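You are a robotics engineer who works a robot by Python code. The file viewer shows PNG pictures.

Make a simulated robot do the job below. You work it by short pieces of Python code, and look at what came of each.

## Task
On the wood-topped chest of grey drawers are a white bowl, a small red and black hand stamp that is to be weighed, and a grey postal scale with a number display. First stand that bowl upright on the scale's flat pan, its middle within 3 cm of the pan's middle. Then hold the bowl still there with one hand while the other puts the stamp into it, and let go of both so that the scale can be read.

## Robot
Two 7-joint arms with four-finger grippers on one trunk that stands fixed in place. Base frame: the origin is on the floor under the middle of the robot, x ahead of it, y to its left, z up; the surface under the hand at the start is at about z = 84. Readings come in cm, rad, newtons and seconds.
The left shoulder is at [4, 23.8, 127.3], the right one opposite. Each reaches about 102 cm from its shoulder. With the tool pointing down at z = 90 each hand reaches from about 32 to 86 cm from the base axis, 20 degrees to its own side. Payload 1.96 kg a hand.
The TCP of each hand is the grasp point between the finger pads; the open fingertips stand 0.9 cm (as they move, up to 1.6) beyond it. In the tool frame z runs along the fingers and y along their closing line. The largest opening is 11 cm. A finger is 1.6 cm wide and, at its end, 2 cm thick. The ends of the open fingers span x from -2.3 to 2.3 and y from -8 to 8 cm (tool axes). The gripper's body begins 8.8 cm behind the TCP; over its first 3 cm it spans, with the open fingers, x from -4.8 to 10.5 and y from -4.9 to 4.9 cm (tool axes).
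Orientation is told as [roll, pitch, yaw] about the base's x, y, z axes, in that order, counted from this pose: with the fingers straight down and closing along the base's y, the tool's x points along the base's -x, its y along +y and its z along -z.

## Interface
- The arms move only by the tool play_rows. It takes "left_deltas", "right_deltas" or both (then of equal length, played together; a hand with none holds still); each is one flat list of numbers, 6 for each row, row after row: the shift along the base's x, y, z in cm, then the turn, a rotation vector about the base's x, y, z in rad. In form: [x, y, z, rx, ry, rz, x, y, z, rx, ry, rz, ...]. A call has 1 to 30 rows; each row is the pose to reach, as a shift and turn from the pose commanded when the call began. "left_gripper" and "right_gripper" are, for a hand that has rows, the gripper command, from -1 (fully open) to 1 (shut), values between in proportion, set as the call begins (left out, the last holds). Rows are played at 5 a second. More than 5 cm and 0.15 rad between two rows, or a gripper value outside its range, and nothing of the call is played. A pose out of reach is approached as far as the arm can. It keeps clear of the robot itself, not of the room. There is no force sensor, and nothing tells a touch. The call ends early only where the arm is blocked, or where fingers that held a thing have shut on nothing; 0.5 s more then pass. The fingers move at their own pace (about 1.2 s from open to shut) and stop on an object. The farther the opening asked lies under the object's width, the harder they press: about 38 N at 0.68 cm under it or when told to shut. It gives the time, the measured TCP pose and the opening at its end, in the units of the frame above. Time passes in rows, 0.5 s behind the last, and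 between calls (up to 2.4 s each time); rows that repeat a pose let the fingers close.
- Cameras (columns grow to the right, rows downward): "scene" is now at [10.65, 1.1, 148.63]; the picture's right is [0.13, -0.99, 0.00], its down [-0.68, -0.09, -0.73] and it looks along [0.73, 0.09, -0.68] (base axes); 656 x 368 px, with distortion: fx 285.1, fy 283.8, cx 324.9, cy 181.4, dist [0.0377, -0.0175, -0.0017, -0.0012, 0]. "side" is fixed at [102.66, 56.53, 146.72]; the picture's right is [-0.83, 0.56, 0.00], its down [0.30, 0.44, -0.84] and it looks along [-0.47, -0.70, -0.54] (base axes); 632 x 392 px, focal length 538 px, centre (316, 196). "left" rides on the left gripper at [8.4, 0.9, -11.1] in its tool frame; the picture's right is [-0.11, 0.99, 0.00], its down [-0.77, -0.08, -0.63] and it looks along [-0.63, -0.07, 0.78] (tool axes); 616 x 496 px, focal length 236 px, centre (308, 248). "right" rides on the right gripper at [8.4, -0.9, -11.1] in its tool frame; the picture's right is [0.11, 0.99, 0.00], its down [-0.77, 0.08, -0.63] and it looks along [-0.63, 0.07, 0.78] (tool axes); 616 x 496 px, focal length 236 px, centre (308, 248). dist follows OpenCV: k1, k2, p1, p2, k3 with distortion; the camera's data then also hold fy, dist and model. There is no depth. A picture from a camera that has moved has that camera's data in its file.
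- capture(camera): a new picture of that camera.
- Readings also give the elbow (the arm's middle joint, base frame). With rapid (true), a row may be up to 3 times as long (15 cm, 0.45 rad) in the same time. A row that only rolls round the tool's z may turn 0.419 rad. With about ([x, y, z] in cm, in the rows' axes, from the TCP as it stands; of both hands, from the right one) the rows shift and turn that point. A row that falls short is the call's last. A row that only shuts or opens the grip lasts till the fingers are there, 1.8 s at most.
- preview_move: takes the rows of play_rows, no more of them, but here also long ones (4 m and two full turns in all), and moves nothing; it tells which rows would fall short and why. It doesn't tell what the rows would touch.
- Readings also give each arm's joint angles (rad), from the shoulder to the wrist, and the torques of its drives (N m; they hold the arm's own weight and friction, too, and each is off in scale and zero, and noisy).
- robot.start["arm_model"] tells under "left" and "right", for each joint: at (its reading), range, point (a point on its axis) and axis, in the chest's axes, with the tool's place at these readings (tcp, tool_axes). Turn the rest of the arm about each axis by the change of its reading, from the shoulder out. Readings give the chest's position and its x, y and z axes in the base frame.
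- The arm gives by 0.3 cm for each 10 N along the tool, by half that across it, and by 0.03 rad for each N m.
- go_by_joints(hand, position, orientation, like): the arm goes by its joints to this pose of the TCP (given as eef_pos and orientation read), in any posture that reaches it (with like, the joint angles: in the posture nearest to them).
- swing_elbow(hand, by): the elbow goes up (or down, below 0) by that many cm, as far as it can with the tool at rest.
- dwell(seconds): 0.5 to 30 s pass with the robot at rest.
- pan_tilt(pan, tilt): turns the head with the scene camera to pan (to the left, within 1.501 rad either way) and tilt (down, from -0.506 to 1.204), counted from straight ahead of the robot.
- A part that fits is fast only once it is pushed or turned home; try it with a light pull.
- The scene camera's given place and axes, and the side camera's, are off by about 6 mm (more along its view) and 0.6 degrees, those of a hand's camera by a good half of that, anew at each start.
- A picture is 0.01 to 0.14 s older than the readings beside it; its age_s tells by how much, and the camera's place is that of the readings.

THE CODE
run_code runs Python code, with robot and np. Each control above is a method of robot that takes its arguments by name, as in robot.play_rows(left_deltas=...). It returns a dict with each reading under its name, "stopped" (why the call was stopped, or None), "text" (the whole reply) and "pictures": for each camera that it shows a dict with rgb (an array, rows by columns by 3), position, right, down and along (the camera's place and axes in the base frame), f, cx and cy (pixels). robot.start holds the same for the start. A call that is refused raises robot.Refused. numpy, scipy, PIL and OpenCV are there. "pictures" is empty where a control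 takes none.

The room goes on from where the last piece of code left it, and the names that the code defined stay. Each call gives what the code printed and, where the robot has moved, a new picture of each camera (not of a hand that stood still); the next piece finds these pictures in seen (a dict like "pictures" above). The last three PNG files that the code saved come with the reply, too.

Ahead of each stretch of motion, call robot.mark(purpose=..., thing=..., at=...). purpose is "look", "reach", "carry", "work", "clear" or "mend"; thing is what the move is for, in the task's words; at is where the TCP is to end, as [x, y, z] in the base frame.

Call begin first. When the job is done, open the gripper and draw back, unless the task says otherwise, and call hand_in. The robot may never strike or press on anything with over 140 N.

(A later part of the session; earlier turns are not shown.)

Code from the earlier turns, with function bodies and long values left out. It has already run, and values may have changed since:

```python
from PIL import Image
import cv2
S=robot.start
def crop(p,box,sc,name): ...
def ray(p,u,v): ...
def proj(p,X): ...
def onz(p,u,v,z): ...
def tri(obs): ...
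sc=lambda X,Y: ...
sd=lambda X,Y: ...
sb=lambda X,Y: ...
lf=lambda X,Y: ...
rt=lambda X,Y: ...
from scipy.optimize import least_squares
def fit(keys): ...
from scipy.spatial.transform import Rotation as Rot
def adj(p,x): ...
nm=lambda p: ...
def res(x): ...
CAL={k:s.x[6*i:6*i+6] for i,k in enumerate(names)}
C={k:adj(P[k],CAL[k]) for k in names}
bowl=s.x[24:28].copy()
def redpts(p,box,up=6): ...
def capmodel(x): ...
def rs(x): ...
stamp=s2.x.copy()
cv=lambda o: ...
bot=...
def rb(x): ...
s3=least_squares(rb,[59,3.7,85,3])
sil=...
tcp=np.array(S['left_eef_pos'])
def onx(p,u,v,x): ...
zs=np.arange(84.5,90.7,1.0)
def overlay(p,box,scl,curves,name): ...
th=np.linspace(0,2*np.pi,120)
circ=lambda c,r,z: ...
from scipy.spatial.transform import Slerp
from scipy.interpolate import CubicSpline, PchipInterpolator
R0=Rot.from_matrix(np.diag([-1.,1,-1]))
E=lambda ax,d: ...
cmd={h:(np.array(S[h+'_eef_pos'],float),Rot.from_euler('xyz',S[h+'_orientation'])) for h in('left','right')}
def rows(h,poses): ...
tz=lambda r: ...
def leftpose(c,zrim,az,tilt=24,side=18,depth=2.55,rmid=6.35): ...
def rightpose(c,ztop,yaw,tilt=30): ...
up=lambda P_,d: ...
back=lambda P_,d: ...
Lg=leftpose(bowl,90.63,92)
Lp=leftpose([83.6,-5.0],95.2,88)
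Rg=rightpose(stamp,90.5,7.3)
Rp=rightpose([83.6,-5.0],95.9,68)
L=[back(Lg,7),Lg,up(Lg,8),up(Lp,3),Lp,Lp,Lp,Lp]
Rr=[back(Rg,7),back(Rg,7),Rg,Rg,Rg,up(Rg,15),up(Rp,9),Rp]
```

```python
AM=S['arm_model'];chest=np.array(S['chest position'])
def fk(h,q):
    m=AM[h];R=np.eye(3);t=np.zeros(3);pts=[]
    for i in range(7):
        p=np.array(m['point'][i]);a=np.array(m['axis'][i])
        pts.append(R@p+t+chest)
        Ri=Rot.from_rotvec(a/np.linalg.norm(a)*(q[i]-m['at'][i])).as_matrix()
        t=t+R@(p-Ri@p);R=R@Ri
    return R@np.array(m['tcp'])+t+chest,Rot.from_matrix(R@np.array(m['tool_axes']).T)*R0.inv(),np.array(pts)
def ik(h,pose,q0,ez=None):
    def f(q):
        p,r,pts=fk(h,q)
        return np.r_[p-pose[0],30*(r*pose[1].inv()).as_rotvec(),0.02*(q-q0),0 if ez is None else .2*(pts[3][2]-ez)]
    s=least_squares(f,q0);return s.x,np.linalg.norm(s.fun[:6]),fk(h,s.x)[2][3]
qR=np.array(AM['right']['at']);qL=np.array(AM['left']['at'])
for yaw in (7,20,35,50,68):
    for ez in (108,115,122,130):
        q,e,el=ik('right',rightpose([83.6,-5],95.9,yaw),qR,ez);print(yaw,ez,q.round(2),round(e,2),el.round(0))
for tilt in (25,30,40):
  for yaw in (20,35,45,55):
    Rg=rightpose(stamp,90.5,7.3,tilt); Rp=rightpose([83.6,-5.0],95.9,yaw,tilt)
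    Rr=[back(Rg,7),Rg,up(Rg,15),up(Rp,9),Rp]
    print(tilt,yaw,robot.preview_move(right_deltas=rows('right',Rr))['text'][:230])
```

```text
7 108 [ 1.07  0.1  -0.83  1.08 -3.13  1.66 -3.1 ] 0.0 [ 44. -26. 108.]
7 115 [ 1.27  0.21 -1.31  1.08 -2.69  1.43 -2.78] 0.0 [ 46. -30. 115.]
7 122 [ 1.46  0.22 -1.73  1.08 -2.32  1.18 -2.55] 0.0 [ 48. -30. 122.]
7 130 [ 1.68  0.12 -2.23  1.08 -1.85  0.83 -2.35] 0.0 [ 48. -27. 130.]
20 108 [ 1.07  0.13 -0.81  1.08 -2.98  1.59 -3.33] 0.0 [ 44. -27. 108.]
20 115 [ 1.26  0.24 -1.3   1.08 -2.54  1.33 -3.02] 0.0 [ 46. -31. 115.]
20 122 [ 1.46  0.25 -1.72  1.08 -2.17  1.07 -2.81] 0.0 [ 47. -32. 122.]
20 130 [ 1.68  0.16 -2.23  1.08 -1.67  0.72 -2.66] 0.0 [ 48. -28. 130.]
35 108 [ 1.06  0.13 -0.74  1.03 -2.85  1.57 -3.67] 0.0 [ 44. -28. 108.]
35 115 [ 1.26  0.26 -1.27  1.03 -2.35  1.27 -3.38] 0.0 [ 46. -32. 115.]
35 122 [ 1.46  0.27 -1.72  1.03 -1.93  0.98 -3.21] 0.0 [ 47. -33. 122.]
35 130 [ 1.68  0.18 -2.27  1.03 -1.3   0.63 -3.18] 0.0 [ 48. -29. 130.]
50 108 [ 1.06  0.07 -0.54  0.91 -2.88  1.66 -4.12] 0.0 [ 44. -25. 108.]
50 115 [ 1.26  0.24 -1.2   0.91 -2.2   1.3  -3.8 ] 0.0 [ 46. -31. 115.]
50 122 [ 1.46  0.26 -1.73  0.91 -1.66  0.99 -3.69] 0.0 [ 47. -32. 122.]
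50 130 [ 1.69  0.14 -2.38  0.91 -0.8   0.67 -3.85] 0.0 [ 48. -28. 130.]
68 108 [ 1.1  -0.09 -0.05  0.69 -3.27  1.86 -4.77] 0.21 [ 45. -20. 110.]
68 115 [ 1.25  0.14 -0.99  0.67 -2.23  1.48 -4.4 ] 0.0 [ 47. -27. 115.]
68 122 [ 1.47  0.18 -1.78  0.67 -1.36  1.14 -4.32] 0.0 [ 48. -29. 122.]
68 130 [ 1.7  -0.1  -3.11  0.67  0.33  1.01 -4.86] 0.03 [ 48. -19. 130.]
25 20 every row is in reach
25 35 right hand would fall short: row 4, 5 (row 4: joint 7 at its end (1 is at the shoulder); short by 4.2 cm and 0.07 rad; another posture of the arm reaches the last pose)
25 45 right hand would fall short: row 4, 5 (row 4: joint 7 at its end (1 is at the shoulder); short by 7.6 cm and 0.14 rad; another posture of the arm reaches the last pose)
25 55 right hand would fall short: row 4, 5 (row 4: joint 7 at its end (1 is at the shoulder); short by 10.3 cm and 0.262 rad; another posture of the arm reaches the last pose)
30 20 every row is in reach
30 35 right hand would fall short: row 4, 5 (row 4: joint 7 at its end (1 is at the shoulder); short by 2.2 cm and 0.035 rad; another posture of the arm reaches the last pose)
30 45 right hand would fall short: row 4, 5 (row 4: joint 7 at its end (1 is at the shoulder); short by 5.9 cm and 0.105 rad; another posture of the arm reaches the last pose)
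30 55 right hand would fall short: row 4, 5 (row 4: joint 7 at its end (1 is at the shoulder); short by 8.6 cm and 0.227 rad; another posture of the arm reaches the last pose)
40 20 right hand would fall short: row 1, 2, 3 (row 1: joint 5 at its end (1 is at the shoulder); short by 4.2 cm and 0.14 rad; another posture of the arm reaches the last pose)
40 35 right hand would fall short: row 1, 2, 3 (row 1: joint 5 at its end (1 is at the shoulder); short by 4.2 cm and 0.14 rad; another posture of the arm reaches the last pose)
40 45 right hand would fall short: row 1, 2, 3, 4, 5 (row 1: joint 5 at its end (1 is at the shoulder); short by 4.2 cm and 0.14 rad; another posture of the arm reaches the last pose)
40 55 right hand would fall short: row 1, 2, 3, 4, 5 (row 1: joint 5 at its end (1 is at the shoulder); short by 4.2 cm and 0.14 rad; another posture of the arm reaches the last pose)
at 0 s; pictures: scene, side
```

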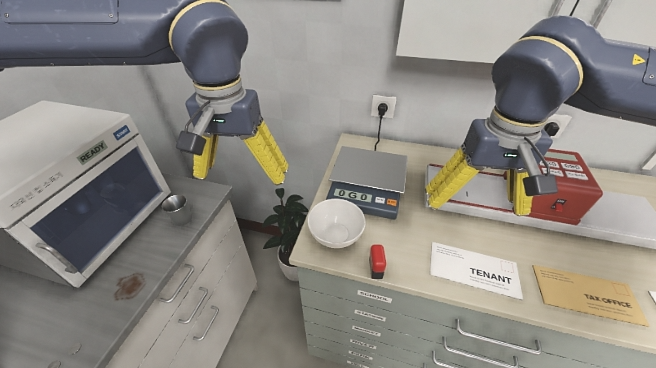

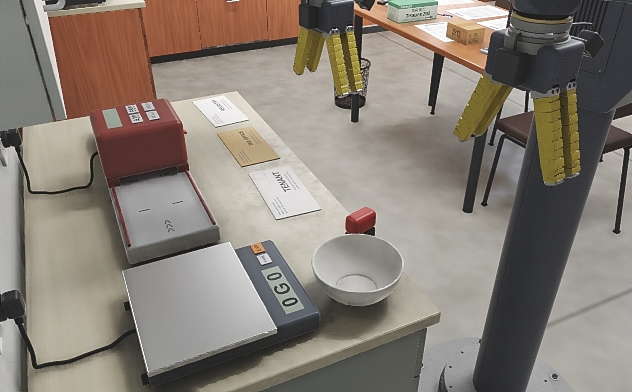

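```python
def test(azp,yaw,ltilt=27,rtilt=28,off=.5,side=0,lg=1,rg=.3,azg=None):
    Lg=leftpose(bowl,90.63,azg or azp,ltilt,side,2.3,6.45); Lp=leftpose([83.6,-5.0],95.2,azp,ltilt,side,2.3,6.45)
    a=np.radians(azp)
    Rg=rightpose(stamp,90.5,7.3,rtilt); Rp=rightpose([83.6-off*np.cos(a),-5.0-off*np.sin(a)],95.9,yaw,rtilt)
    L=[back(Lg,7),Lg,up(Lg,8),up(Lp,3),Lp,Lp,Lp,Lp]
    Rr=[back(Rg,7),back(Rg,7),Rg,Rg,Rg,up(Rg,15),up(Rp,9),Rp]
    print(azp,yaw,ltilt,rtilt,off,side,lg,rg,robot.preview_move(left_deltas=rows('left',L),right_deltas=rows('right',Rr),left_gripper=lg,right_gripper=rg)['text'])
test(112,22);test(112,22,lg=-1,rg=-1);test(112,22,off=3);test(112,22,off=6);test(112,22,off=10);test(112,22,off=-2);test(112,22,off=-4)
for az in (100,112,120):
    for c,z in ((bowl,90.6),([83.6,-5],95.2)):
        q,e,el=ik('left',leftpose(c,z,az,27,0),qL);print(az,q.round(2),round(e,2),el.round(0))
q,e,el=ik('right',rightpose(stamp,90.5,7.3,28),qR);print(q.round(2),el)
```

```text
112 22 27 28 0.5 0 1 0.3 every row is in reach
112 22 27 28 0.5 0 -1 -1 every row is in reach
112 22 27 28 3 0 1 0.3 every row is in reach
112 22 27 28 6 0 1 0.3 right hand would fall short: row 7 (row 7: joint 7 at its end (1 is at the shoulder); short by 0.3 cm and 0.0 rad; another posture of the arm reaches the last pose)
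112 22 27 28 10 0 1 0.3 right hand would fall short: row 7, 8 (row 7: joint 7 at its end (1 is at the shoulder); short by 2.3 cm and 0.017 rad; another posture of the arm reaches the last pose)
112 22 27 28 -2 0 1 0.3 every row is in reach
112 22 27 28 -4 0 1 0.3 every row is in reach
100 [ 1.26  0.69 -1.6   1.78 -2.    1.12 -2.21] 0.0 [ 38.  50. 116.]
100 [ 1.39  0.   -1.5   0.35 -1.68  1.43 -3.14] 0.0 [ 48.  21. 120.]
112 [ 1.21  0.71 -1.55  1.9  -2.22  1.15 -1.87] 0.0 [ 37.  50. 115.]
112 [ 1.37  0.17 -1.51  0.78 -1.78  1.25 -2.58] 0.0 [ 47.  28. 119.]
120 [ 1.17  0.71 -1.52  1.96 -2.38  1.22 -1.66] 0.0 [ 37.  50. 113.]
120 [ 1.37  0.21 -1.53  0.92 -1.88  1.19 -2.29] 0.0 [ 47.  30. 119.]
[ 1.26  0.51 -1.76  2.22 -3.05  1.83 -2.05] [ 42.2238941  -42.45737953 114.5811439 ]
at 0 s; pictures: scene, side
```

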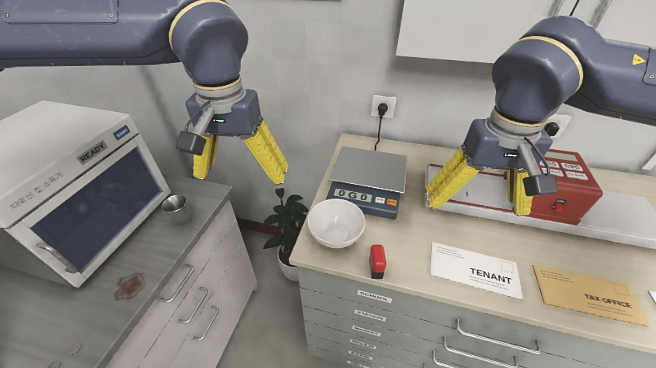

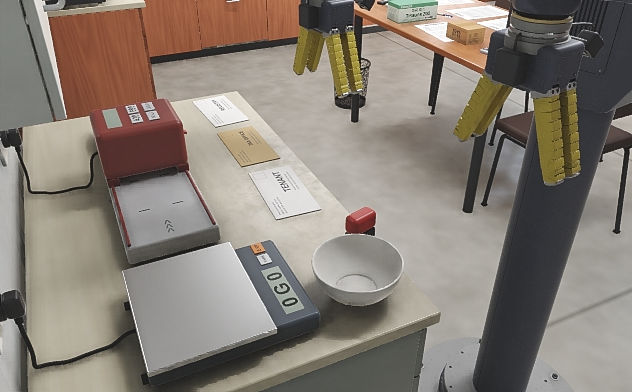

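```python
def path(h,wps,step=3.6,rstep=0.11,nmin=3,n=None):
    W=[cmd[h]]+list(wps)
    ps=np.array([w[0] for w in W]);rs_=Rot.concatenate([w[1] for w in W])
    d=[max(np.linalg.norm(ps[i+1]-ps[i])/step,(rs_[i+1]*rs_[i].inv()).magnitude()/rstep,1e-3) for i in range(len(W)-1)]
    s=np.r_[0,np.cumsum(d)]
    f=PchipInterpolator(s,ps);sl=Slerp(s,rs_)
    n=n or max(nmin,int(np.ceil(s[-1]+2)))
    v=np.minimum(1,np.minimum(np.arange(1,n+1),np.arange(n,0,-1))/3.)
    u=np.minimum(np.cumsum(v)/v.sum()*s[-1],s[-1])
    return [(f(x),sl(x)) for x in u]
def play(h,poses,grip=None):
    kw={h+'_deltas':rows(h,poses)}
    if grip is not None: kw[h+'_gripper']=grip
    r=robot.play_rows(**kw)
    cmd[h]=(np.array(poses[-1][0]),poses[-1][1])
    print('stopped:',r['stopped']);print('cmd',cmd[h][0].round(2),cmd[h][1].as_euler('xyz').round(3));print(r['text'])
    return r
G=lambda cm:1-2*cm/11
AZ=112
Lg=leftpose(bowl,90.63,AZ,26,0,2.4,6.42)
print(Lg[0])
robot.mark(purpose='reach',thing='white bowl',at=[float(v) for v in Lg[0]])
r=play('left',path('left',[back(Lg,10),back(Lg,5)]),G(4.2))
```

```text
[56.42466099 10.24021288 89.48831166]
stopped: None
cmd [55.6  12.27 93.98] [-0.454  0.     0.384]
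time_s: 2.3
left_eef_pos: [55.6, 12.24, 94.06]
left_orientation: [-0.449, -0.003, 0.383]
left_finger_gap: 4.38
left_joint angles: [1.328, 0.77, -1.597, 1.972, -2.152, 1.187, -1.862]
left_joint torques: [19.78, 4.49, 13.03, 4.41, -0.32, -0.58, -0.28]
left_elbow: [37.19, 52.32, 119.02]
right_eef_pos: [48.54, -20.43, 111.93]
right_orientation: [0.001, 0.001, -0.003]
right_finger_gap: 11.0
right_joint angles: [1.7, 0.789, -1.524, 2.108, -2.091, 2.014, -2.482]
right_joint torques: [17.52, 0.63, 9.43, -3.29, -0.09, 0.23, 0.16]
right_elbow: [37.29, -52.77, 131.93]
left joints allow a turn about the tool's z of: [1.571, -5.585]
chest position: [0.04, 0.07, 127.33]
chest axes: [[1.0, 0.0001, 0.0], [-0.0001, 1.0, -0.0001], [0.0, 0.0001, 1.0]]
head pan, tilt: [0.126, 0.749]
at 2 s; pictures: scene, left, side
```

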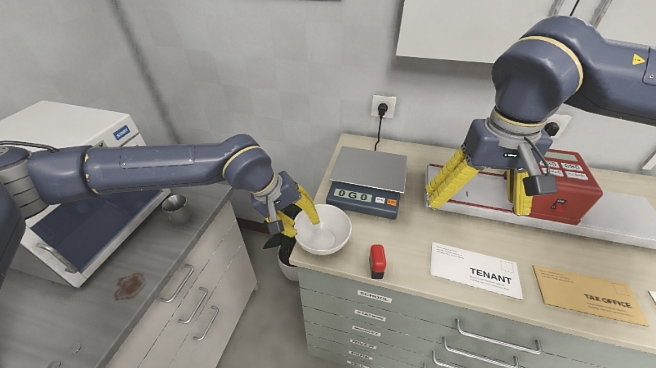

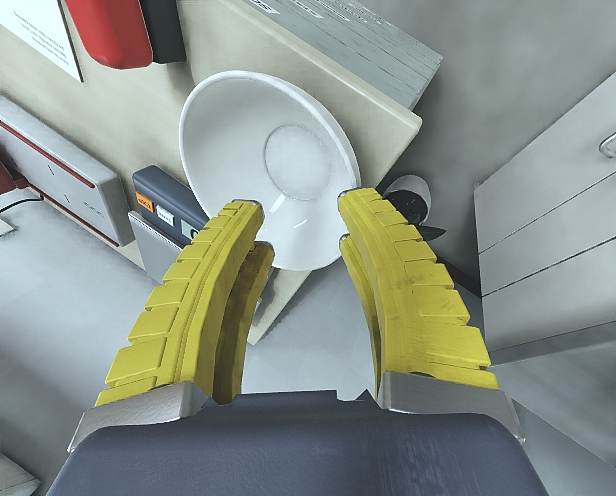

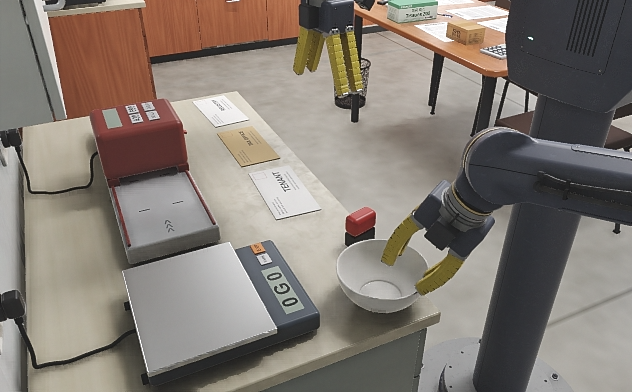

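```python
P1={k:v for k,v in seen.items()}
print({k:(v['age_s']) for k,v in P1.items()})
C1={k:adj(P1[k],CAL[k]) for k in P1}
crop(P1['side'],(325,170,505,330),6,'a.png')
crop(P1['left'],(160,50,440,300),4,'b.png')
crop(P1['scene'],(240,160,400,290),6,'c.png')
```

```text
{'scene': 0.035, 'right': 0.042, 'left': 0.037, 'side': 0.087}
at 2 s; pictures: a.png, b.png, c.png
```

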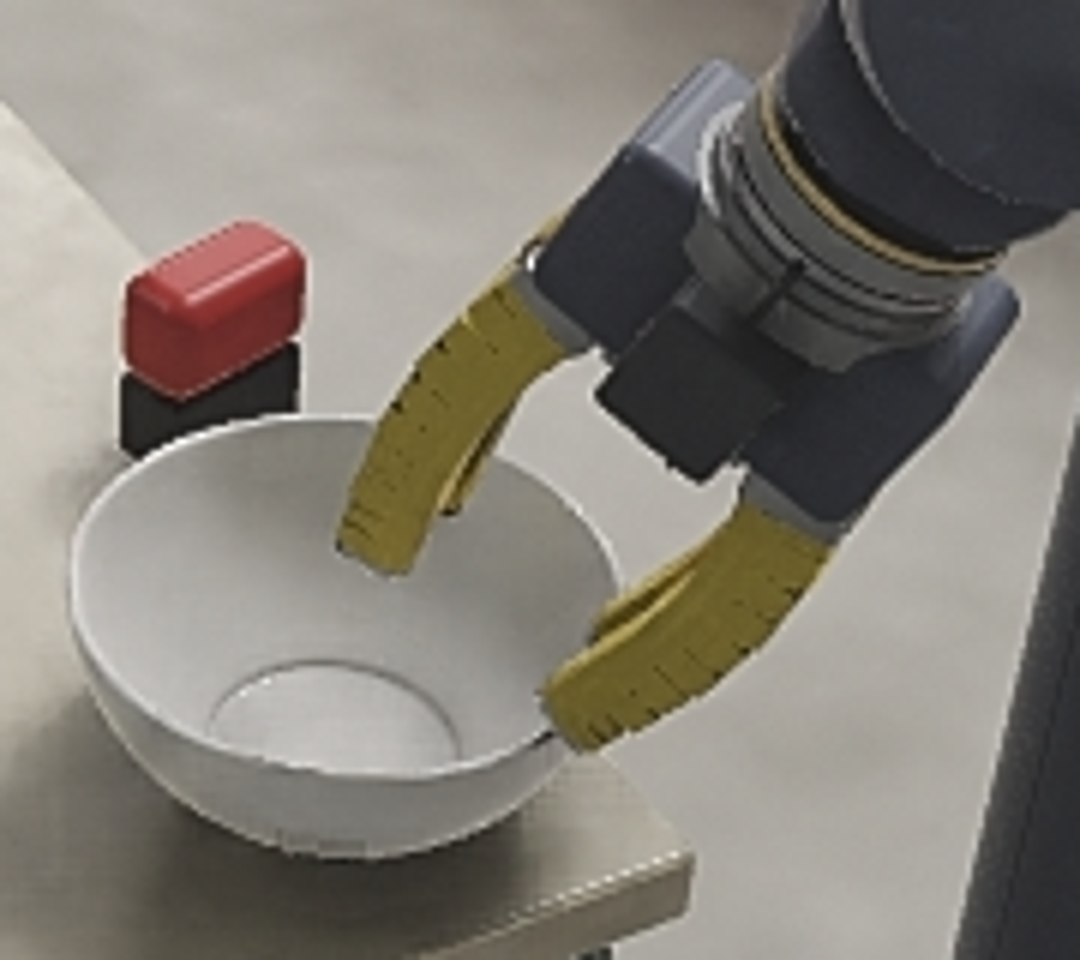

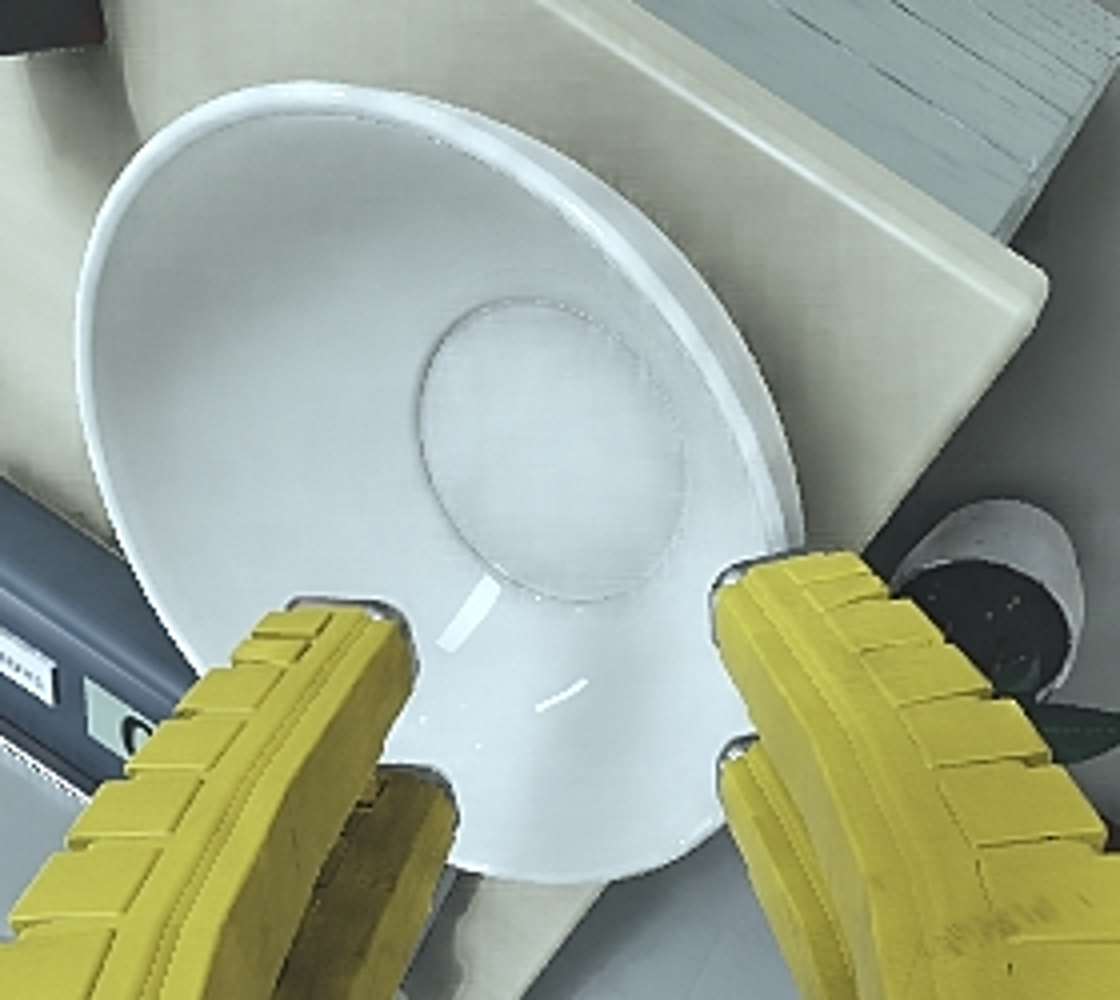

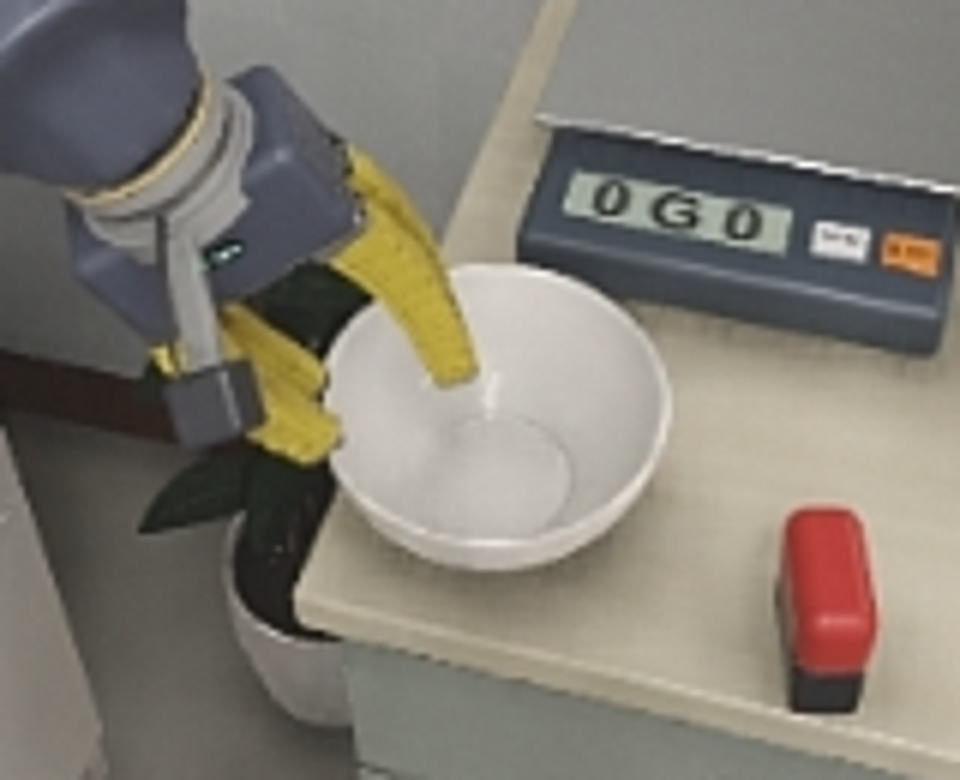

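```python
s1=lambda X,Y:(C1['side'],325+X/6,170+Y/6)
l1=lambda X,Y:(C1['left'],160+X/4,50+Y/4)
c1=lambda X,Y:(C1['scene'],240+X/6,160+Y/6)
rim={'side':[s1(*q) for q in [(73,590),(95,505),(170,442),(300,417),(530,472),(600,545),(620,595),(540,735),(460,767),(370,776),(250,760),(150,712),(92,650)]],
'left':[l1(*q) for q in [(84,350),(100,230),(170,132),(300,95),(420,118),(540,185),(650,285),(730,410),(775,530),(700,838),(630,872),(550,879),(470,865),(190,660),(130,555),(97,450)]],
'scene':[c1(*q) for q in [(510,265),(590,288),(650,340),(668,405),(645,475),(580,525),(500,541),(410,524),(350,478),(335,350)]]}
for ks in [list(rim),['left','side'],['scene','side'],['left','scene']]: print(ks,fit(ks))
bowl2=fit(list(rim))[0]
bot=[l1(*q) for q in [(418,420),(445,335),(520,297),(600,318),(440,510),(500,575),(580,602),(650,575),(685,480)]]+[s1(*q) for q in [(208,725),(250,678),(330,660),(410,682),(457,745)]]+[c1(*q) for q in [(510,417),(555,436),(573,475),(555,515)]]
s3=least_squares(lambda x:[np.hypot(*(onz(*o,x[2])[:2]-x[:2]))-x[3] for o in bot],[59,3.7,85,3]);print('inner bottom',s3.x.round(2),np.std(s3.fun))
def toolpose(r,h): return np.array(r[h+'_eef_pos']),Rot.from_euler('xyz',r[h+'_orientation'])*R0
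def ontool(o,T,x):
    a,d=ray(*o);a=T[1].inv().apply(a-T[0]);d=T[1].inv().apply(d);return (a+d*(x-a[0])/d[0]).round(2)
T=toolpose(r,'left')
print('inner finger outer',[tuple(ontool(s1(*q),T,-2.3)[1:]) for q in [(338,545),(350,490),(388,410),(440,340),(512,280)]])
print('inner finger inner',[tuple(ontool(s1(*q),T,-2.3)[1:]) for q in [(395,578),(412,568),(438,500),(480,430),(565,350)]])
print('outer finger outer',[tuple(ontool(s1(*q),T,-2.3)[1:]) for q in [(585,755),(660,718),(740,660),(790,595),(835,545)]])
print('outer finger inner',[tuple(ontool(s1(*q),T,-2.3)[1:]) for q in [(542,705),(545,685),(610,640),(690,570),(745,505)]])
for q in [(415,650),(400,620),(290,605),(712,600),(745,570),(850,555)]: print(q,ontool(l1(*q),T,2.3))
c=robot.capture(camera='side');print(c['text'][:30]);print(np.abs(cv2.GaussianBlur(c['pictures']['side']['rgb'].astype(float)-P1['side']['rgb'],(5,5),0))[235:320,330:440].max())
```

```text
['side', 'left', 'scene'] (array([56.75,  7.07, 90.73,  7.36]), np.float64(0.13))
['left', 'side'] (array([56.83,  7.13, 90.81,  7.34]), np.float64(0.1))
['scene', 'side'] (array([56.63,  7.05, 90.61,  7.37]), np.float64(0.07))
['left', 'scene'] (array([56.72,  7.04, 90.78,  7.32]), np.float64(0.14))
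inner bottom [56.66  7.07 85.04  3.4 ] 0.1328487617243758
inner finger outer [(np.float64(-3.81), np.float64(1.09)), (np.float64(-4.44), np.float64(-0.66)), (np.float64(-4.93), np.float64(-3.56)), (np.float64(-5.0), np.float64(-6.37)), (np.float64(-4.56), np.float64(-9.2))]
inner finger inner [(np.float64(-2.2), np.float64(0.64)), (np.float64(-2.05), np.float64(-0.01)), (np.float64(-2.63), np.float64(-2.36)), (np.float64(-2.94), np.float64(-5.01)), (np.float64(-2.62), np.float64(-8.61))]
outer finger outer [(np.float64(4.09), np.float64(0.96)), (np.float64(4.73), np.float64(-1.67)), (np.float64(5.07), np.float64(-4.79)), (np.float64(4.81), np.float64(-7.32)), (np.float64(4.72), np.float64(-9.32))]
outer finger inner [(np.float64(2.52), np.float64(0.63)), (np.float64(2.24), np.float64(0.03)), (np.float64(2.61), np.float64(-2.56)), (np.float64(2.82), np.float64(-5.93)), (np.float64(2.7), np.float64(-8.52))]
(415, 650) [ 2.3  -1.99  0.05]
(400, 620) [ 2.3  -2.34  0.93]
(290, 605) [ 2.3  -4.12  1.72]
(712, 600) [2.3  1.98 0.65]
(745, 570) [2.3  2.51 1.44]
(850, 555) [2.3  4.   1.58]
taken
1.765625
at 2 s; pictures: none, as the robot has not moved
```

```python
from scipy.spatial import cKDTree
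from scipy.optimize import brentq
def fprof(gap):
    s=np.linspace(0,1,21)
    def mk(Th):
        a=np.radians(21-Th*s**.55);am=(a[1:]+a[:-1])/2
        y=3.65+np.r_[0,np.cumsum(np.sin(am))*.5];z=-8.9+np.r_[0,np.cumsum(np.cos(am))*.5]
        t=np.linspace(1.12,1.02,21);ti=t.copy();ti[-1]=.7;ti[-2]=.95;ti[-3]=1.1
        return np.stack([y+t*np.cos(a),z-t*np.sin(a)],1),np.stack([y-ti*np.cos(a),z+ti*np.sin(a)],1)
    return mk(brentq(lambda T:mk(T)[1][-6:,0].min()-gap/2,-10,90))
print(fprof(4.4)[0][::4].round(1).tolist(),fprof(.7)[0][::4].round(1).tolist())
def boxpts(lo,hi,st=.7):
    g=[np.linspace(l,h,max(2,int((h-l)/st)+1)) for l,h in zip(lo,hi)]
    Q=np.stack(np.meshgrid(*g),-1).reshape(-1,3)
    return Q[(np.isclose(Q,lo)|np.isclose(Q,hi)).any(1)]
def hand(gap,h):
    o,i=fprof(gap);pr=np.r_[o,i,(o+i)/2]
    F=[[x,sg*y,z] for x in(-2.3,-1.77,-1.23,-.7,.7,1.23,1.77,2.3) for sg in(-1,1) for y,z in pr]
    cy=.9 if h=='left' else -.9
    cyl=np.array([[rr*np.cos(t),rr*np.sin(t),z] for z,rr in[(-14,3.7),(-16,3.7),(-18,4.3),(-20,5),(-23,5.5),(-26,5)] for t in th[::4]])
    return np.r_[F,boxpts([-2.8,-4.9,-14],[2.8,4.9,-8.8]),boxpts([-4.8,-1.8,-13],[-2.8,1.8,-8.8]),boxpts([6.8,cy-1.8,-13.5],[10.5,cy+1.8,-9.8]),boxpts([2.8,cy-1,-15],[8,cy+1,-12]),cyl]
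W=lambda Q,P_:(P_[1]*R0).apply(Q)+P_[0]
def leftpose(c,zrim,az,tilt=24,side=0,depth=2.0,rmid=6.68):
    r=E('z',az-90)*E('x',-tilt)*E('y',-side);a=np.radians(az)
    return np.array([c[0]+rmid*np.cos(a),c[1]+rmid*np.sin(a),zrim-depth])-.2*tz(r),r
def rightpose(c,ztop,yaw,tilt=28,flip=0,roll=0,bk=0):
    r=E('z',yaw)*E('x',roll)*E('y',-tilt)*E('z',-180*flip)
    return np.array([c[0],c[1],ztop-1.7])-.2*tz(r)-E('z',yaw).apply([bk,0,0]),r
def ikb(h,pose,q0,m=.08):
    rg=np.array(AM[h]['range']);lo=rg[:,0]+m;hi=rg[:,1]-m;lo[3]=.55
    f=lambda q:(lambda p,r,_:np.r_[p-pose[0],30*(r*pose[1].inv()).as_rotvec(),0.01*(q-q0)])(*fk(h,q))
    s=least_squares(f,np.clip(q0,lo+.01,hi-.01),bounds=(lo,hi),max_nfev=60);return s.x,np.linalg.norm(s.fun[:6])
HL=hand(.7,'left');HR=hand(3.8,'right');pc=np.array([83.5,-5.0])
Ls=[(az,sd_) for az in (60,70,80,90,100,112,125,140) for sd_ in(-15,0,15,25,35) if ikb('left',leftpose(pc,95.2,az,24,sd_),np.array([1.37,.17,-1.5,.8,-1.8,1.2,-2.5]))[1]<.05]
print(Ls)
Rs=[(y,t,f) for y in(-20,0,12,25,45,60,70,80) for t in(20,30) for f in(0,1) if ikb('right',rightpose(pc,96,y,t,f),np.array([1.46,.25,-1.7,1,-2,1.1,-2.8+f*2.3]))[1]<.05]
print(Rs)
out=[]
for az,sd_ in Ls:
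    tr=cKDTree(W(HL,leftpose(pc,95.2,az,24,sd_)));u=np.array([np.cos(np.radians(az)),np.sin(np.radians(az))])
    for y,t,f in Rs: out.append((round(tr.query(W(HR,rightpose(pc-.5*u,96,y,t,f)))[0].min(),2),az,sd_,y,t,f))
out.sort(reverse=True)
print([tuple(map(float,o)) for o in out if o[5]==0][:14]);print([tuple(map(float,o)) for o in out if o[5]==1][:14])
```

```text
[[4.7, -9.3], [5.1, -7.0], [5.1, -4.9], [4.9, -2.8], [4.5, -0.8], [3.9, 1.2]] [[4.7, -9.3], [5.0, -6.9], [4.6, -4.7], [3.9, -2.6], [2.9, -0.7], [1.7, 1.0]]
[(80, 35), (90, 15), (90, 25), (90, 35), (100, 15), (100, 25), (100, 35), (112, 0), (112, 15), (112, 25), (112, 35), (125, 0), (125, 15), (125, 25), (125, 35), (140, -15), (140, 0), (140, 15), (140, 25), (140, 35)]
[(-20, 20, 0), (-20, 20, 1), (-20, 30, 0), (-20, 30, 1), (0, 20, 0), (0, 20, 1), (0, 30, 0), (0, 30, 1), (12, 20, 0), (12, 20, 1), (12, 30, 0), (12, 30, 1), (25, 20, 1), (25, 30, 0), (25, 30, 1), (45, 20, 1), (45, 30, 1), (60, 20, 1), (60, 30, 1), (70, 30, 1)]
[(0.49, 80.0, 35.0, 25.0, 30.0, 0.0), (0.39, 90.0, 25.0, 25.0, 30.0, 0.0), (0.3, 80.0, 35.0, 12.0, 30.0, 0.0), (0.26, 90.0, 15.0, 25.0, 30.0, 0.0), (0.25, 90.0, 35.0, 25.0, 30.0, 0.0), (0.18, 90.0, 35.0, 12.0, 30.0, 0.0), (0.18, 90.0, 25.0, 12.0, 20.0, 0.0), (0.18, 90.0, 15.0, 12.0, 30.0, 0.0), (0.17, 80.0, 35.0, 0.0, 30.0, 0.0), (0.16, 100.0, 35.0, 25.0, 30.0, 0.0), (0.15, 80.0, 35.0, 12.0, 20.0, 0.0), (0.14, 125.0, 0.0, 25.0, 30.0, 0.0), (0.14, 112.0, 0.0, 12.0, 30.0, 0.0), (0.14, 90.0, 25.0, 12.0, 30.0, 0.0)]
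[(1.07, 90.0, 15.0, 70.0, 30.0, 1.0), (1.07, 80.0, 35.0, 70.0, 30.0, 1.0), (0.86, 90.0, 25.0, 70.0, 30.0, 1.0), (0.79, 100.0, 15.0, 70.0, 30.0, 1.0), (0.79, 90.0, 15.0, 60.0, 30.0, 1.0), (0.79, 90.0, 15.0, 60.0, 20.0, 1.0), (0.75, 112.0, 0.0, 70.0, 30.0, 1.0), (0.69, 80.0, 35.0, 60.0, 20.0, 1.0), (0.68, 90.0, 35.0, 70.0, 30.0, 1.0), (0.68, 80.0, 35.0, 60.0, 30.0, 1.0), (0.64, 90.0, 25.0, 60.0, 20.0, 1.0), (0.62, 100.0, 25.0, 70.0, 30.0, 1.0), (0.62, 90.0, 25.0, 60.0, 30.0, 1.0), (0.6, 100.0, 15.0, 60.0, 30.0, 1.0)]
at 2 s; pictures: none, as the robot has not moved
```

```python
HRc=hand(2.8,'right')
for az,sd_ in [(112,0),(100,12),(90,20)]:
  for lt,dep,rm in [(24,2.0,6.68),(30,2.0,6.68),(26,1.6,6.82)]:
    tr=cKDTree(W(HL,leftpose(pc,95.2,az,lt,sd_,dep,rm)));u=np.array([np.cos(np.radians(az)),np.sin(np.radians(az))])
    print(az,sd_,lt,dep,[(ro,[round(float(tr.query(W(H,rightpose(pc-.5*u,96,18,28,0,ro)))[0].min()),2) for H in(HRc,HR)]) for ro in(0,8,12,16,20)])
for ro in (0,10,15):
    for y in (10,18,25,32,40):
        q,e=ikb('right',rightpose(pc-.5*u,96,y,28,0,ro),np.array([1.46,.25,-1.7,1,-2,1.1,-2.8]));print(ro,y,q.round(2),round(e,2))
    q,e=ikb('right',rightpose(stamp,90.5,7.3,28,0,ro),qR);print(' pick',q.round(2),round(e,2))
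```

```text
112 0 24 2.0 [(0, [0.07, 0.04]), (8, [0.39, 0.18]), (12, [0.66, 0.41]), (16, [0.81, 0.51]), (20, [0.96, 0.63])]
112 0 30 2.0 [(0, [0.38, 0.22]), (8, [0.83, 0.59]), (12, [1.0, 0.69]), (16, [1.14, 0.8]), (20, [1.26, 0.88])]
112 0 26 1.6 [(0, [0.11, 0.08]), (8, [0.65, 0.44]), (12, [0.92, 0.65]), (16, [1.07, 0.76]), (20, [1.21, 0.88])]
100 12 24 2.0 [(0, [0.17, 0.03]), (8, [0.76, 0.56]), (12, [1.01, 0.69]), (16, [1.17, 0.85]), (20, [1.33, 0.92])]
100 12 30 2.0 [(0, [0.68, 0.48]), (8, [1.19, 0.88]), (12, [1.34, 1.04]), (16, [1.51, 1.1]), (20, [1.59, 1.15])]
100 12 26 1.6 [(0, [0.45, 0.25]), (8, [1.02, 0.81]), (12, [1.25, 0.95]), (16, [1.43, 1.13]), (20, [1.57, 1.17])]
90 20 24 2.0 [(0, [0.44, 0.19]), (8, [0.89, 0.62]), (12, [1.21, 0.82]), (16, [1.41, 1.03]), (20, [1.6, 1.17])]
90 20 30 2.0 [(0, [0.86, 0.6]), (8, [1.37, 0.99]), (12, [1.6, 1.21]), (16, [1.75, 1.29]), (20, [1.82, 1.35])]
90 20 26 1.6 [(0, [0.6, 0.41]), (8, [1.17, 0.88]), (12, [1.44, 1.08]), (16, [1.69, 1.29]), (20, [1.82, 1.37])]
0 10 [ 1.49  0.2  -1.79  1.03 -2.18  1.12 -2.64] 0.0
0 18 [ 1.48  0.23 -1.77  1.02 -2.1   1.07 -2.82] 0.0
0 25 [ 1.58  0.2  -2.03  1.01 -1.75  0.86 -2.92] 0.0
0 32 [ 1.67  0.19 -2.22  1.09 -1.57  0.67 -2.92] 1.77
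0 40 [ 1.7   0.21 -2.28  1.17 -1.57  0.57 -2.92] 3.95
 pick [ 1.82  0.16 -2.49  2.19 -2.78  1.16 -1.16] 0.35
10 10 [ 1.44  0.26 -1.69  1.03 -2.06  1.03 -2.69] 0.0
10 18 [ 1.48  0.26 -1.79  0.99 -1.83  0.94 -2.89] 0.0
10 25 [ 1.58  0.25 -2.04  1.05 -1.57  0.75 -2.92] 1.67
10 32 [ 1.61  0.27 -2.08  1.13 -1.57  0.68 -2.92] 3.9
10 40 [ 1.64  0.28 -2.15  1.2  -1.57  0.59 -2.92] 6.45
 pick [ 1.66  0.43 -2.25  2.19 -2.78  1.15 -1.41] 1.57
15 10 [ 1.41  0.29 -1.63  1.03 -2.    1.   -2.73] 0.0
15 18 [ 1.53  0.27 -1.92  0.99 -1.57  0.81 -2.92] 0.25
15 25 [ 1.55  0.29 -1.96  1.07 -1.57  0.75 -2.92] 2.59
15 32 [ 1.58  0.31 -2.01  1.14 -1.57  0.69 -2.92] 4.97
15 40 [ 1.61  0.32 -2.08  1.21 -1.57  0.61 -2.92] 7.67
 pick [ 1.53  0.56 -2.08  2.19 -2.78  1.15 -1.55] 1.77
at 2 s; pictures: none, as the robot has not moved
```

```python
az,sd_,lt,dep,rm=95,18,27,1.8,6.75
tr=cKDTree(W(HL,leftpose(pc,95.2,az,lt,sd_,dep,rm)));u=np.array([np.cos(np.radians(az)),np.sin(np.radians(az))])
for ro in (9,12):
  for tilt in (18,21,24,27):
    for yaw in (7,14):
        Rg=rightpose(stamp,90.5,7.3,tilt,0,ro); Rp=rightpose(pc-.5*u,96,yaw,tilt,0,ro)
        Rr=[back(Rg,7),Rg,up(Rg,15),up(Rp,9),Rp,back(Rp,10)]
        print(ro,tilt,yaw,[round(float(tr.query(W(H,Rp))[0].min()),2) for H in(HRc,HR)],robot.preview_move(right_deltas=rows('right',Rr))['text'][:150])
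Lg=leftpose(bowl2,90.7,108,lt,sd_,dep,rm);Lp=leftpose(pc,95.2,az,lt,sd_,dep,rm)
print(robot.preview_move(left_deltas=rows('left',[back(Lg,5),Lg,up(Lg,8),up(Lp,3),Lp,back(Lp,8)]))['text'])
print(ikb('left',Lp,np.array([1.37,.17,-1.5,.8,-1.8,1.2,-2.5])))
```

```text
9 18 7 [0.7, 0.5] every row is in reach
9 18 14 [1.1, 0.82] right hand would fall short: row 4, 5 (row 4: joint 7 at its end (1 is at the shoulder); short by 1.1 cm and 0.0 rad; another posture of the arm reach
9 21 7 [0.7, 0.49] every row is in reach
9 21 14 [1.08, 0.84] every row is in reach
9 24 7 [0.65, 0.41] every row is in reach
9 24 14 [1.03, 0.8] every row is in reach
9 27 7 [0.67, 0.38] every row is in reach
9 27 14 [1.01, 0.76] every row is in reach
12 18 7 [0.9, 0.58] every row is in reach
12 18 14 [1.24, 0.92] right hand would fall short: row 4, 5, 6 (row 4: joint 7 at its end (1 is at the shoulder); short by 1.6 cm and 0.0 rad; another posture of the arm re
12 21 7 [0.86, 0.59] every row is in reach
12 21 14 [1.23, 0.9] every row is in reach
12 24 7 [0.83, 0.6] every row is in reach
12 24 14 [1.24, 0.9] every row is in reach
12 27 7 [0.78, 0.53] right hand would fall short: row 2 (row 2: joint 5 at its end (1 is at the shoulder); short by 0.9 cm and 0.0 rad; another posture of the arm reaches 
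12 27 14 [1.19, 0.9] right hand would fall short: row 2 (row 2: joint 5 at its end (1 is at the shoulder); short by 0.9 cm and 0.0 rad; another posture of the arm reaches 
every row is in reach
(array([ 1.35451308,  0.2222055 , -1.53186441,  0.91716648, -1.90082397,
        1.03424622, -2.59932906]), np.float64(1.3612219309733193e-06))
at 2 s; pictures: scene, side
```

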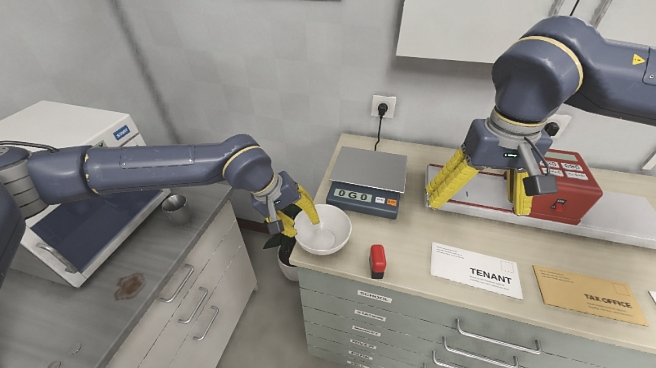

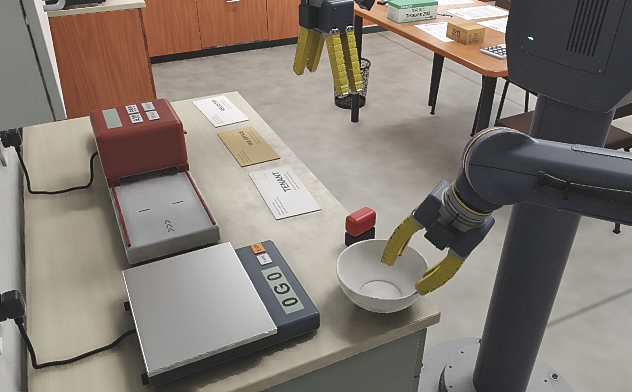

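```python
sd_,lt,dep,rm=16,27,2.0,6.68
def bowlpts(c,zrim):
    zz=np.arange(0,5.8,.3);rr=np.interp(zz,[0,1.1,2.1,3.1,4.1,5.1,5.8],[7.5,7.27,6.95,6.5,5.9,5.05,4.2])
    return np.concatenate([circ(c,r_-t,zrim-z+.1) for z,r_ in zip(zz,rr) for t in(0,.38)])
Lg=leftpose(bowl2,90.7,110,lt,sd_,dep,rm);print(Lg[0])
tb=cKDTree(bowlpts(bowl2,90.7));H44=hand(4.4,'left')
w1=(Lg[0]+np.array([-.35,.7,4.4]),Lg[1]);w2=(Lg[0]+np.array([-.25,.55,2.2]),Lg[1])
pp=path('left',[w1,w2,Lg],step=1.8,rstep=.08)
for p in [cmd['left']]+pp: print(p[0].round(2),tb.query(W(H44,p))[0].min().round(2),W(H44,p)[:,2].min().round(1))
```

```text
[54.3836508  13.41030906 88.87129809]
[55.6  12.27 93.98] 0.83 91.1
[55.33 12.6  93.98] 1.03 91.1
[54.85 13.16 93.92] 1.44 90.9
[54.33 13.77 93.74] 1.7 90.5
[54.06 14.08 93.44] 1.8 90.1
[54.06 14.07 92.5 ] 1.68 89.1
[54.17 13.88 90.55] 1.5 87.1
[54.3  13.59 89.43] 1.4 86.0
[54.38 13.41 88.87] 1.45 85.4
at 2 s; pictures: none, as the robot has not moved
```

```python
robot.mark(purpose='reach',thing='white bowl',at=[float(v) for v in Lg[0]])
r=play('left',path('left',[w1,w2,Lg],step=1.6,rstep=.09,n=8))
crop(r['pictures']['side'],(325,190,525,350),5,'a.png') if 'side' in r['pictures'] else None
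```

```text
stopped: None
cmd [54.38 13.41 88.87] [-0.487 -0.248  0.479]
time_s: 4.2
left_eef_pos: [54.3, 13.41, 88.67]
left_orientation: [-0.489, -0.249, 0.476]
left_finger_gap: 4.38
left_joint angles: [1.206, 0.791, -1.663, 2.11, -2.709, 1.196, -1.545]
left_joint torques: [17.49, 6.02, 11.94, 7.49, -0.69, -0.55, -0.31]
left_elbow: [35.26, 52.91, 115.15]
right_eef_pos: [48.55, -20.45, 111.92]
right_orientation: [0.003, 0.001, -0.003]
right_finger_gap: 11.0
right_joint angles: [1.7, 0.789, -1.524, 2.108, -2.091, 2.014, -2.482]
right_joint torques: [18.16, 1.28, 8.74, -3.76, 0.05, 0.33, 0.04]
right_elbow: [37.29, -52.77, 131.93]
left joints allow a turn about the tool's z of: [2.269, -5.061]
chest position: [0.05, 0.06, 127.33]
chest axes: [[1.0, 0.0, -0.0001], [0.0, 1.0, 0.0], [0.0001, 0.0, 1.0]]
head pan, tilt: [0.126, 0.749]
at 4 s; pictures: scene, left, side
```

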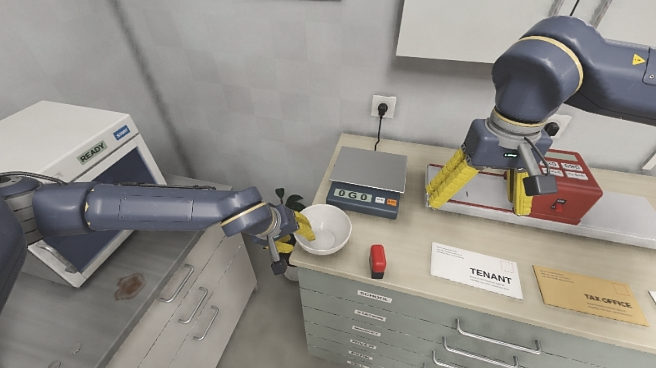

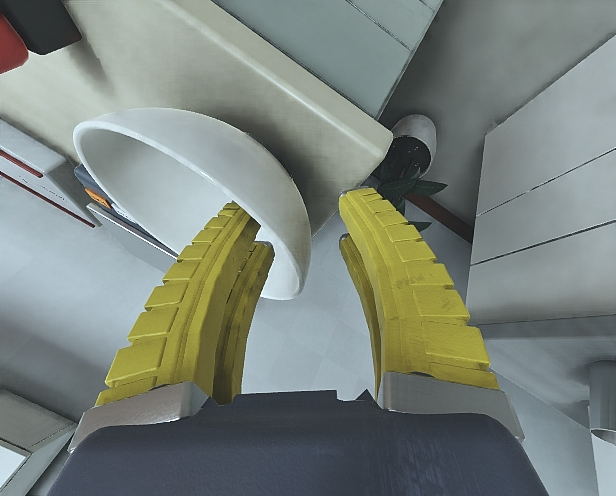

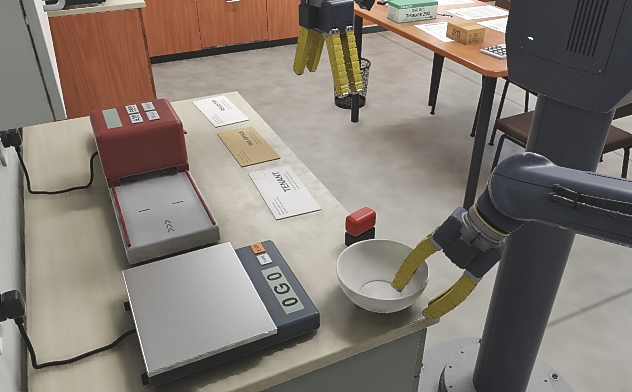

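```python
P2=dict(seen)
r=play('left',[cmd['left']],1)
```

```text
stopped: None
cmd [54.38 13.41 88.87] [-0.487 -0.248  0.479]
time_s: 5.4
left_eef_pos: [54.32, 13.45, 88.68]
left_orientation: [-0.488, -0.248, 0.478]
left_finger_gap: 0.88
left_joint angles: [1.204, 0.791, -1.662, 2.11, -2.709, 1.194, -1.543]
left_joint torques: [16.94, 5.04, 12.26, 6.92, -0.63, -0.81, -0.38]
left_elbow: [35.2, 52.89, 115.31]
right_eef_pos: [48.54, -20.44, 111.92]
right_orientation: [0.003, 0.001, -0.003]
right_finger_gap: 11.0
right_joint angles: [1.7, 0.789, -1.524, 2.108, -2.089, 2.014, -2.482]
right_joint torques: [17.81, 1.13, 9.18, -3.67, -0.24, 0.34, 0.02]
right_elbow: [37.29, -52.77, 131.93]
left joints allow a turn about the tool's z of: [2.269, -5.061]
chest position: [0.04, 0.07, 127.33]
chest axes: [[1.0, 0.0, 0.0], [0.0, 1.0, 0.0], [0.0, 0.0, 1.0]]
head pan, tilt: [0.126, 0.749]
at 5 s; pictures: scene, left, side
```

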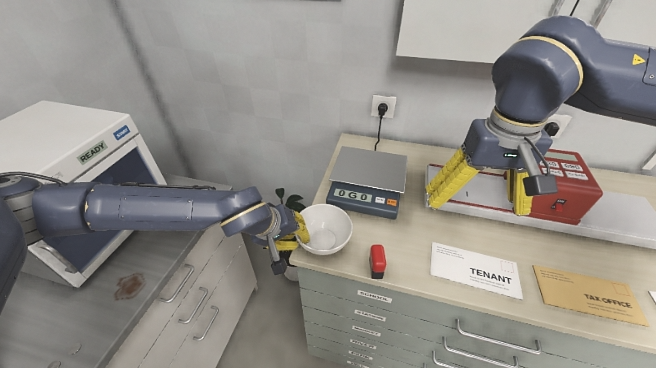

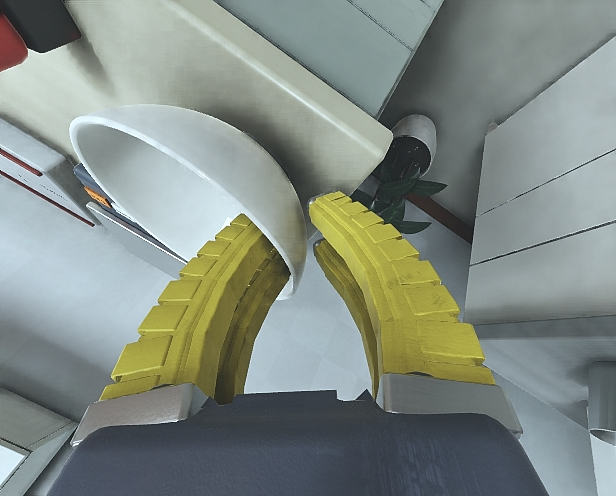

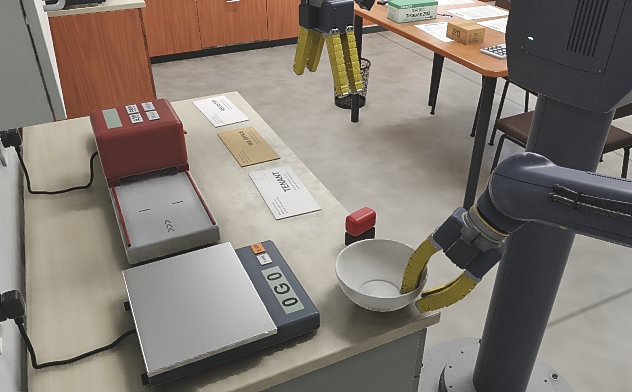

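```python
P3=dict(seen);T3=toolpose(r,'left')
b3=np.array([56.85,6.85,0])
dR=E('z',-15)
off=Lg[0]-b3
Lp=(np.r_[pc,4.6]+dR.apply(off),dR*Lg[1]);print(Lp[0])
w=[(Lg[0]+[.4,-.2,4.5],Lg[1]),(Lg[0]+[5.5,-2.4,8.3],E('z',-3)*Lg[1]),(Lp[0]+[-4,1.7,3.9],E('z',-13)*Lg[1]),up(Lp,2.2)]
pp=path('left',w,step=3.0)
print(robot.preview_move(left_deltas=rows('left',pp))['text'])
robot.mark(purpose='carry',thing='white bowl',at=[float(v) for v in Lp[0]])
r=play('left',pp)
```

```text
[82.81562253  1.9751101  93.47129809]
every row is in reach
stopped: None
cmd [82.82  1.98 95.67] [-0.487 -0.248  0.217]
time_s: 8.8
left_eef_pos: [82.67, 2.16, 95.77]
left_orientation: [-0.489, -0.25, 0.213]
left_finger_gap: 0.99
left_joint angles: [1.389, 0.227, -1.532, 0.904, -1.848, 1.093, -2.662]
left_joint torques: [27.52, -0.14, 10.82, 3.82, -0.29, -0.81, -0.23]
left_elbow: [47.09, 30.6, 119.57]
right_eef_pos: [48.55, -20.43, 111.92]
right_orientation: [0.001, 0.001, -0.003]
right_finger_gap: 11.0
right_joint angles: [1.7, 0.789, -1.524, 2.108, -2.091, 2.014, -2.482]
right_joint torques: [17.88, 1.48, 8.88, -3.63, -0.27, 0.21, 0.06]
right_elbow: [37.3, -52.63, 131.92]
left joints allow a turn about the tool's z of: [0.349, -5.934]
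chest position: [0.05, 0.07, 127.33]
chest axes: [[1.0, 0.0002, -0.0001], [-0.0002, 1.0, 0.0], [0.0001, 0.0, 1.0]]
head pan, tilt: [0.126, 0.749]
at 9 s; pictures: scene, left, side
```

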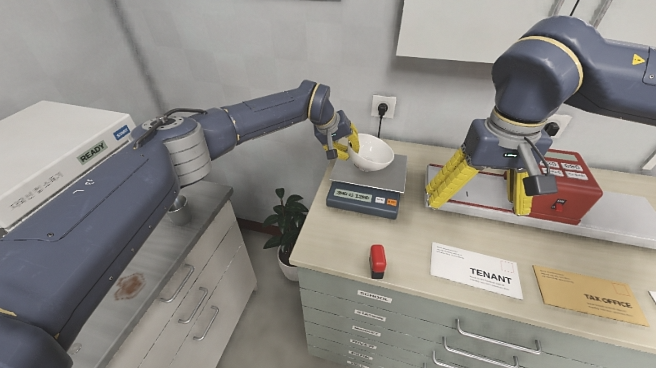

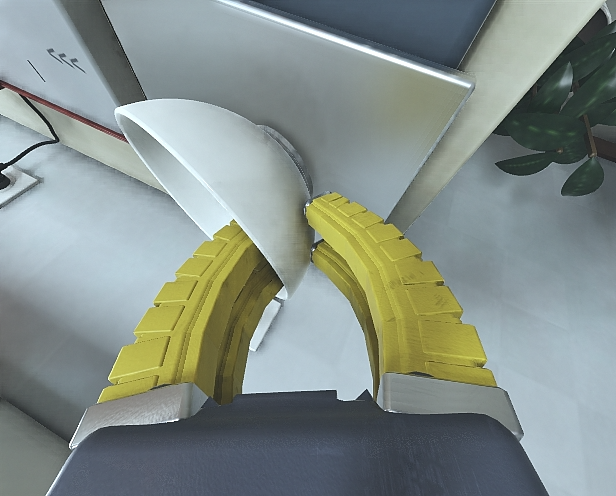

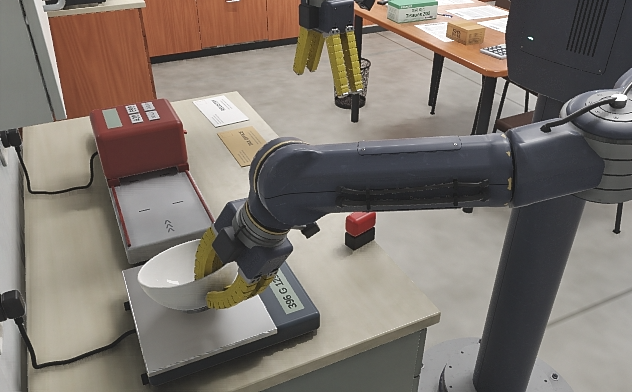

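```python
P4=dict(seen);C4={k:adj(P4[k],CAL[k]) for k in P4};T4=toolpose(r,'left')
cr=robot.capture(camera='right')['pictures']['right'];C4['right']=adj(cr,CAL['right'])
crop(P4['side'],(120,215,320,345),6,'a.png')
crop(P4['left'],(100,80,360,320),4,'b.png')
im=Image.new('RGB',(1400,700))
im.paste(Image.fromarray(P4['scene']['rgb']).crop((335,120,405,190)).resize((700,700),Image.BICUBIC),(0,0))
im.paste(Image.fromarray(cr['rgb']).crop((300,260,400,360)).resize((700,700),Image.BICUBIC),(700,0));im.save('c.png')
```

```text
at 9 s; pictures: a.png, b.png, c.png
```

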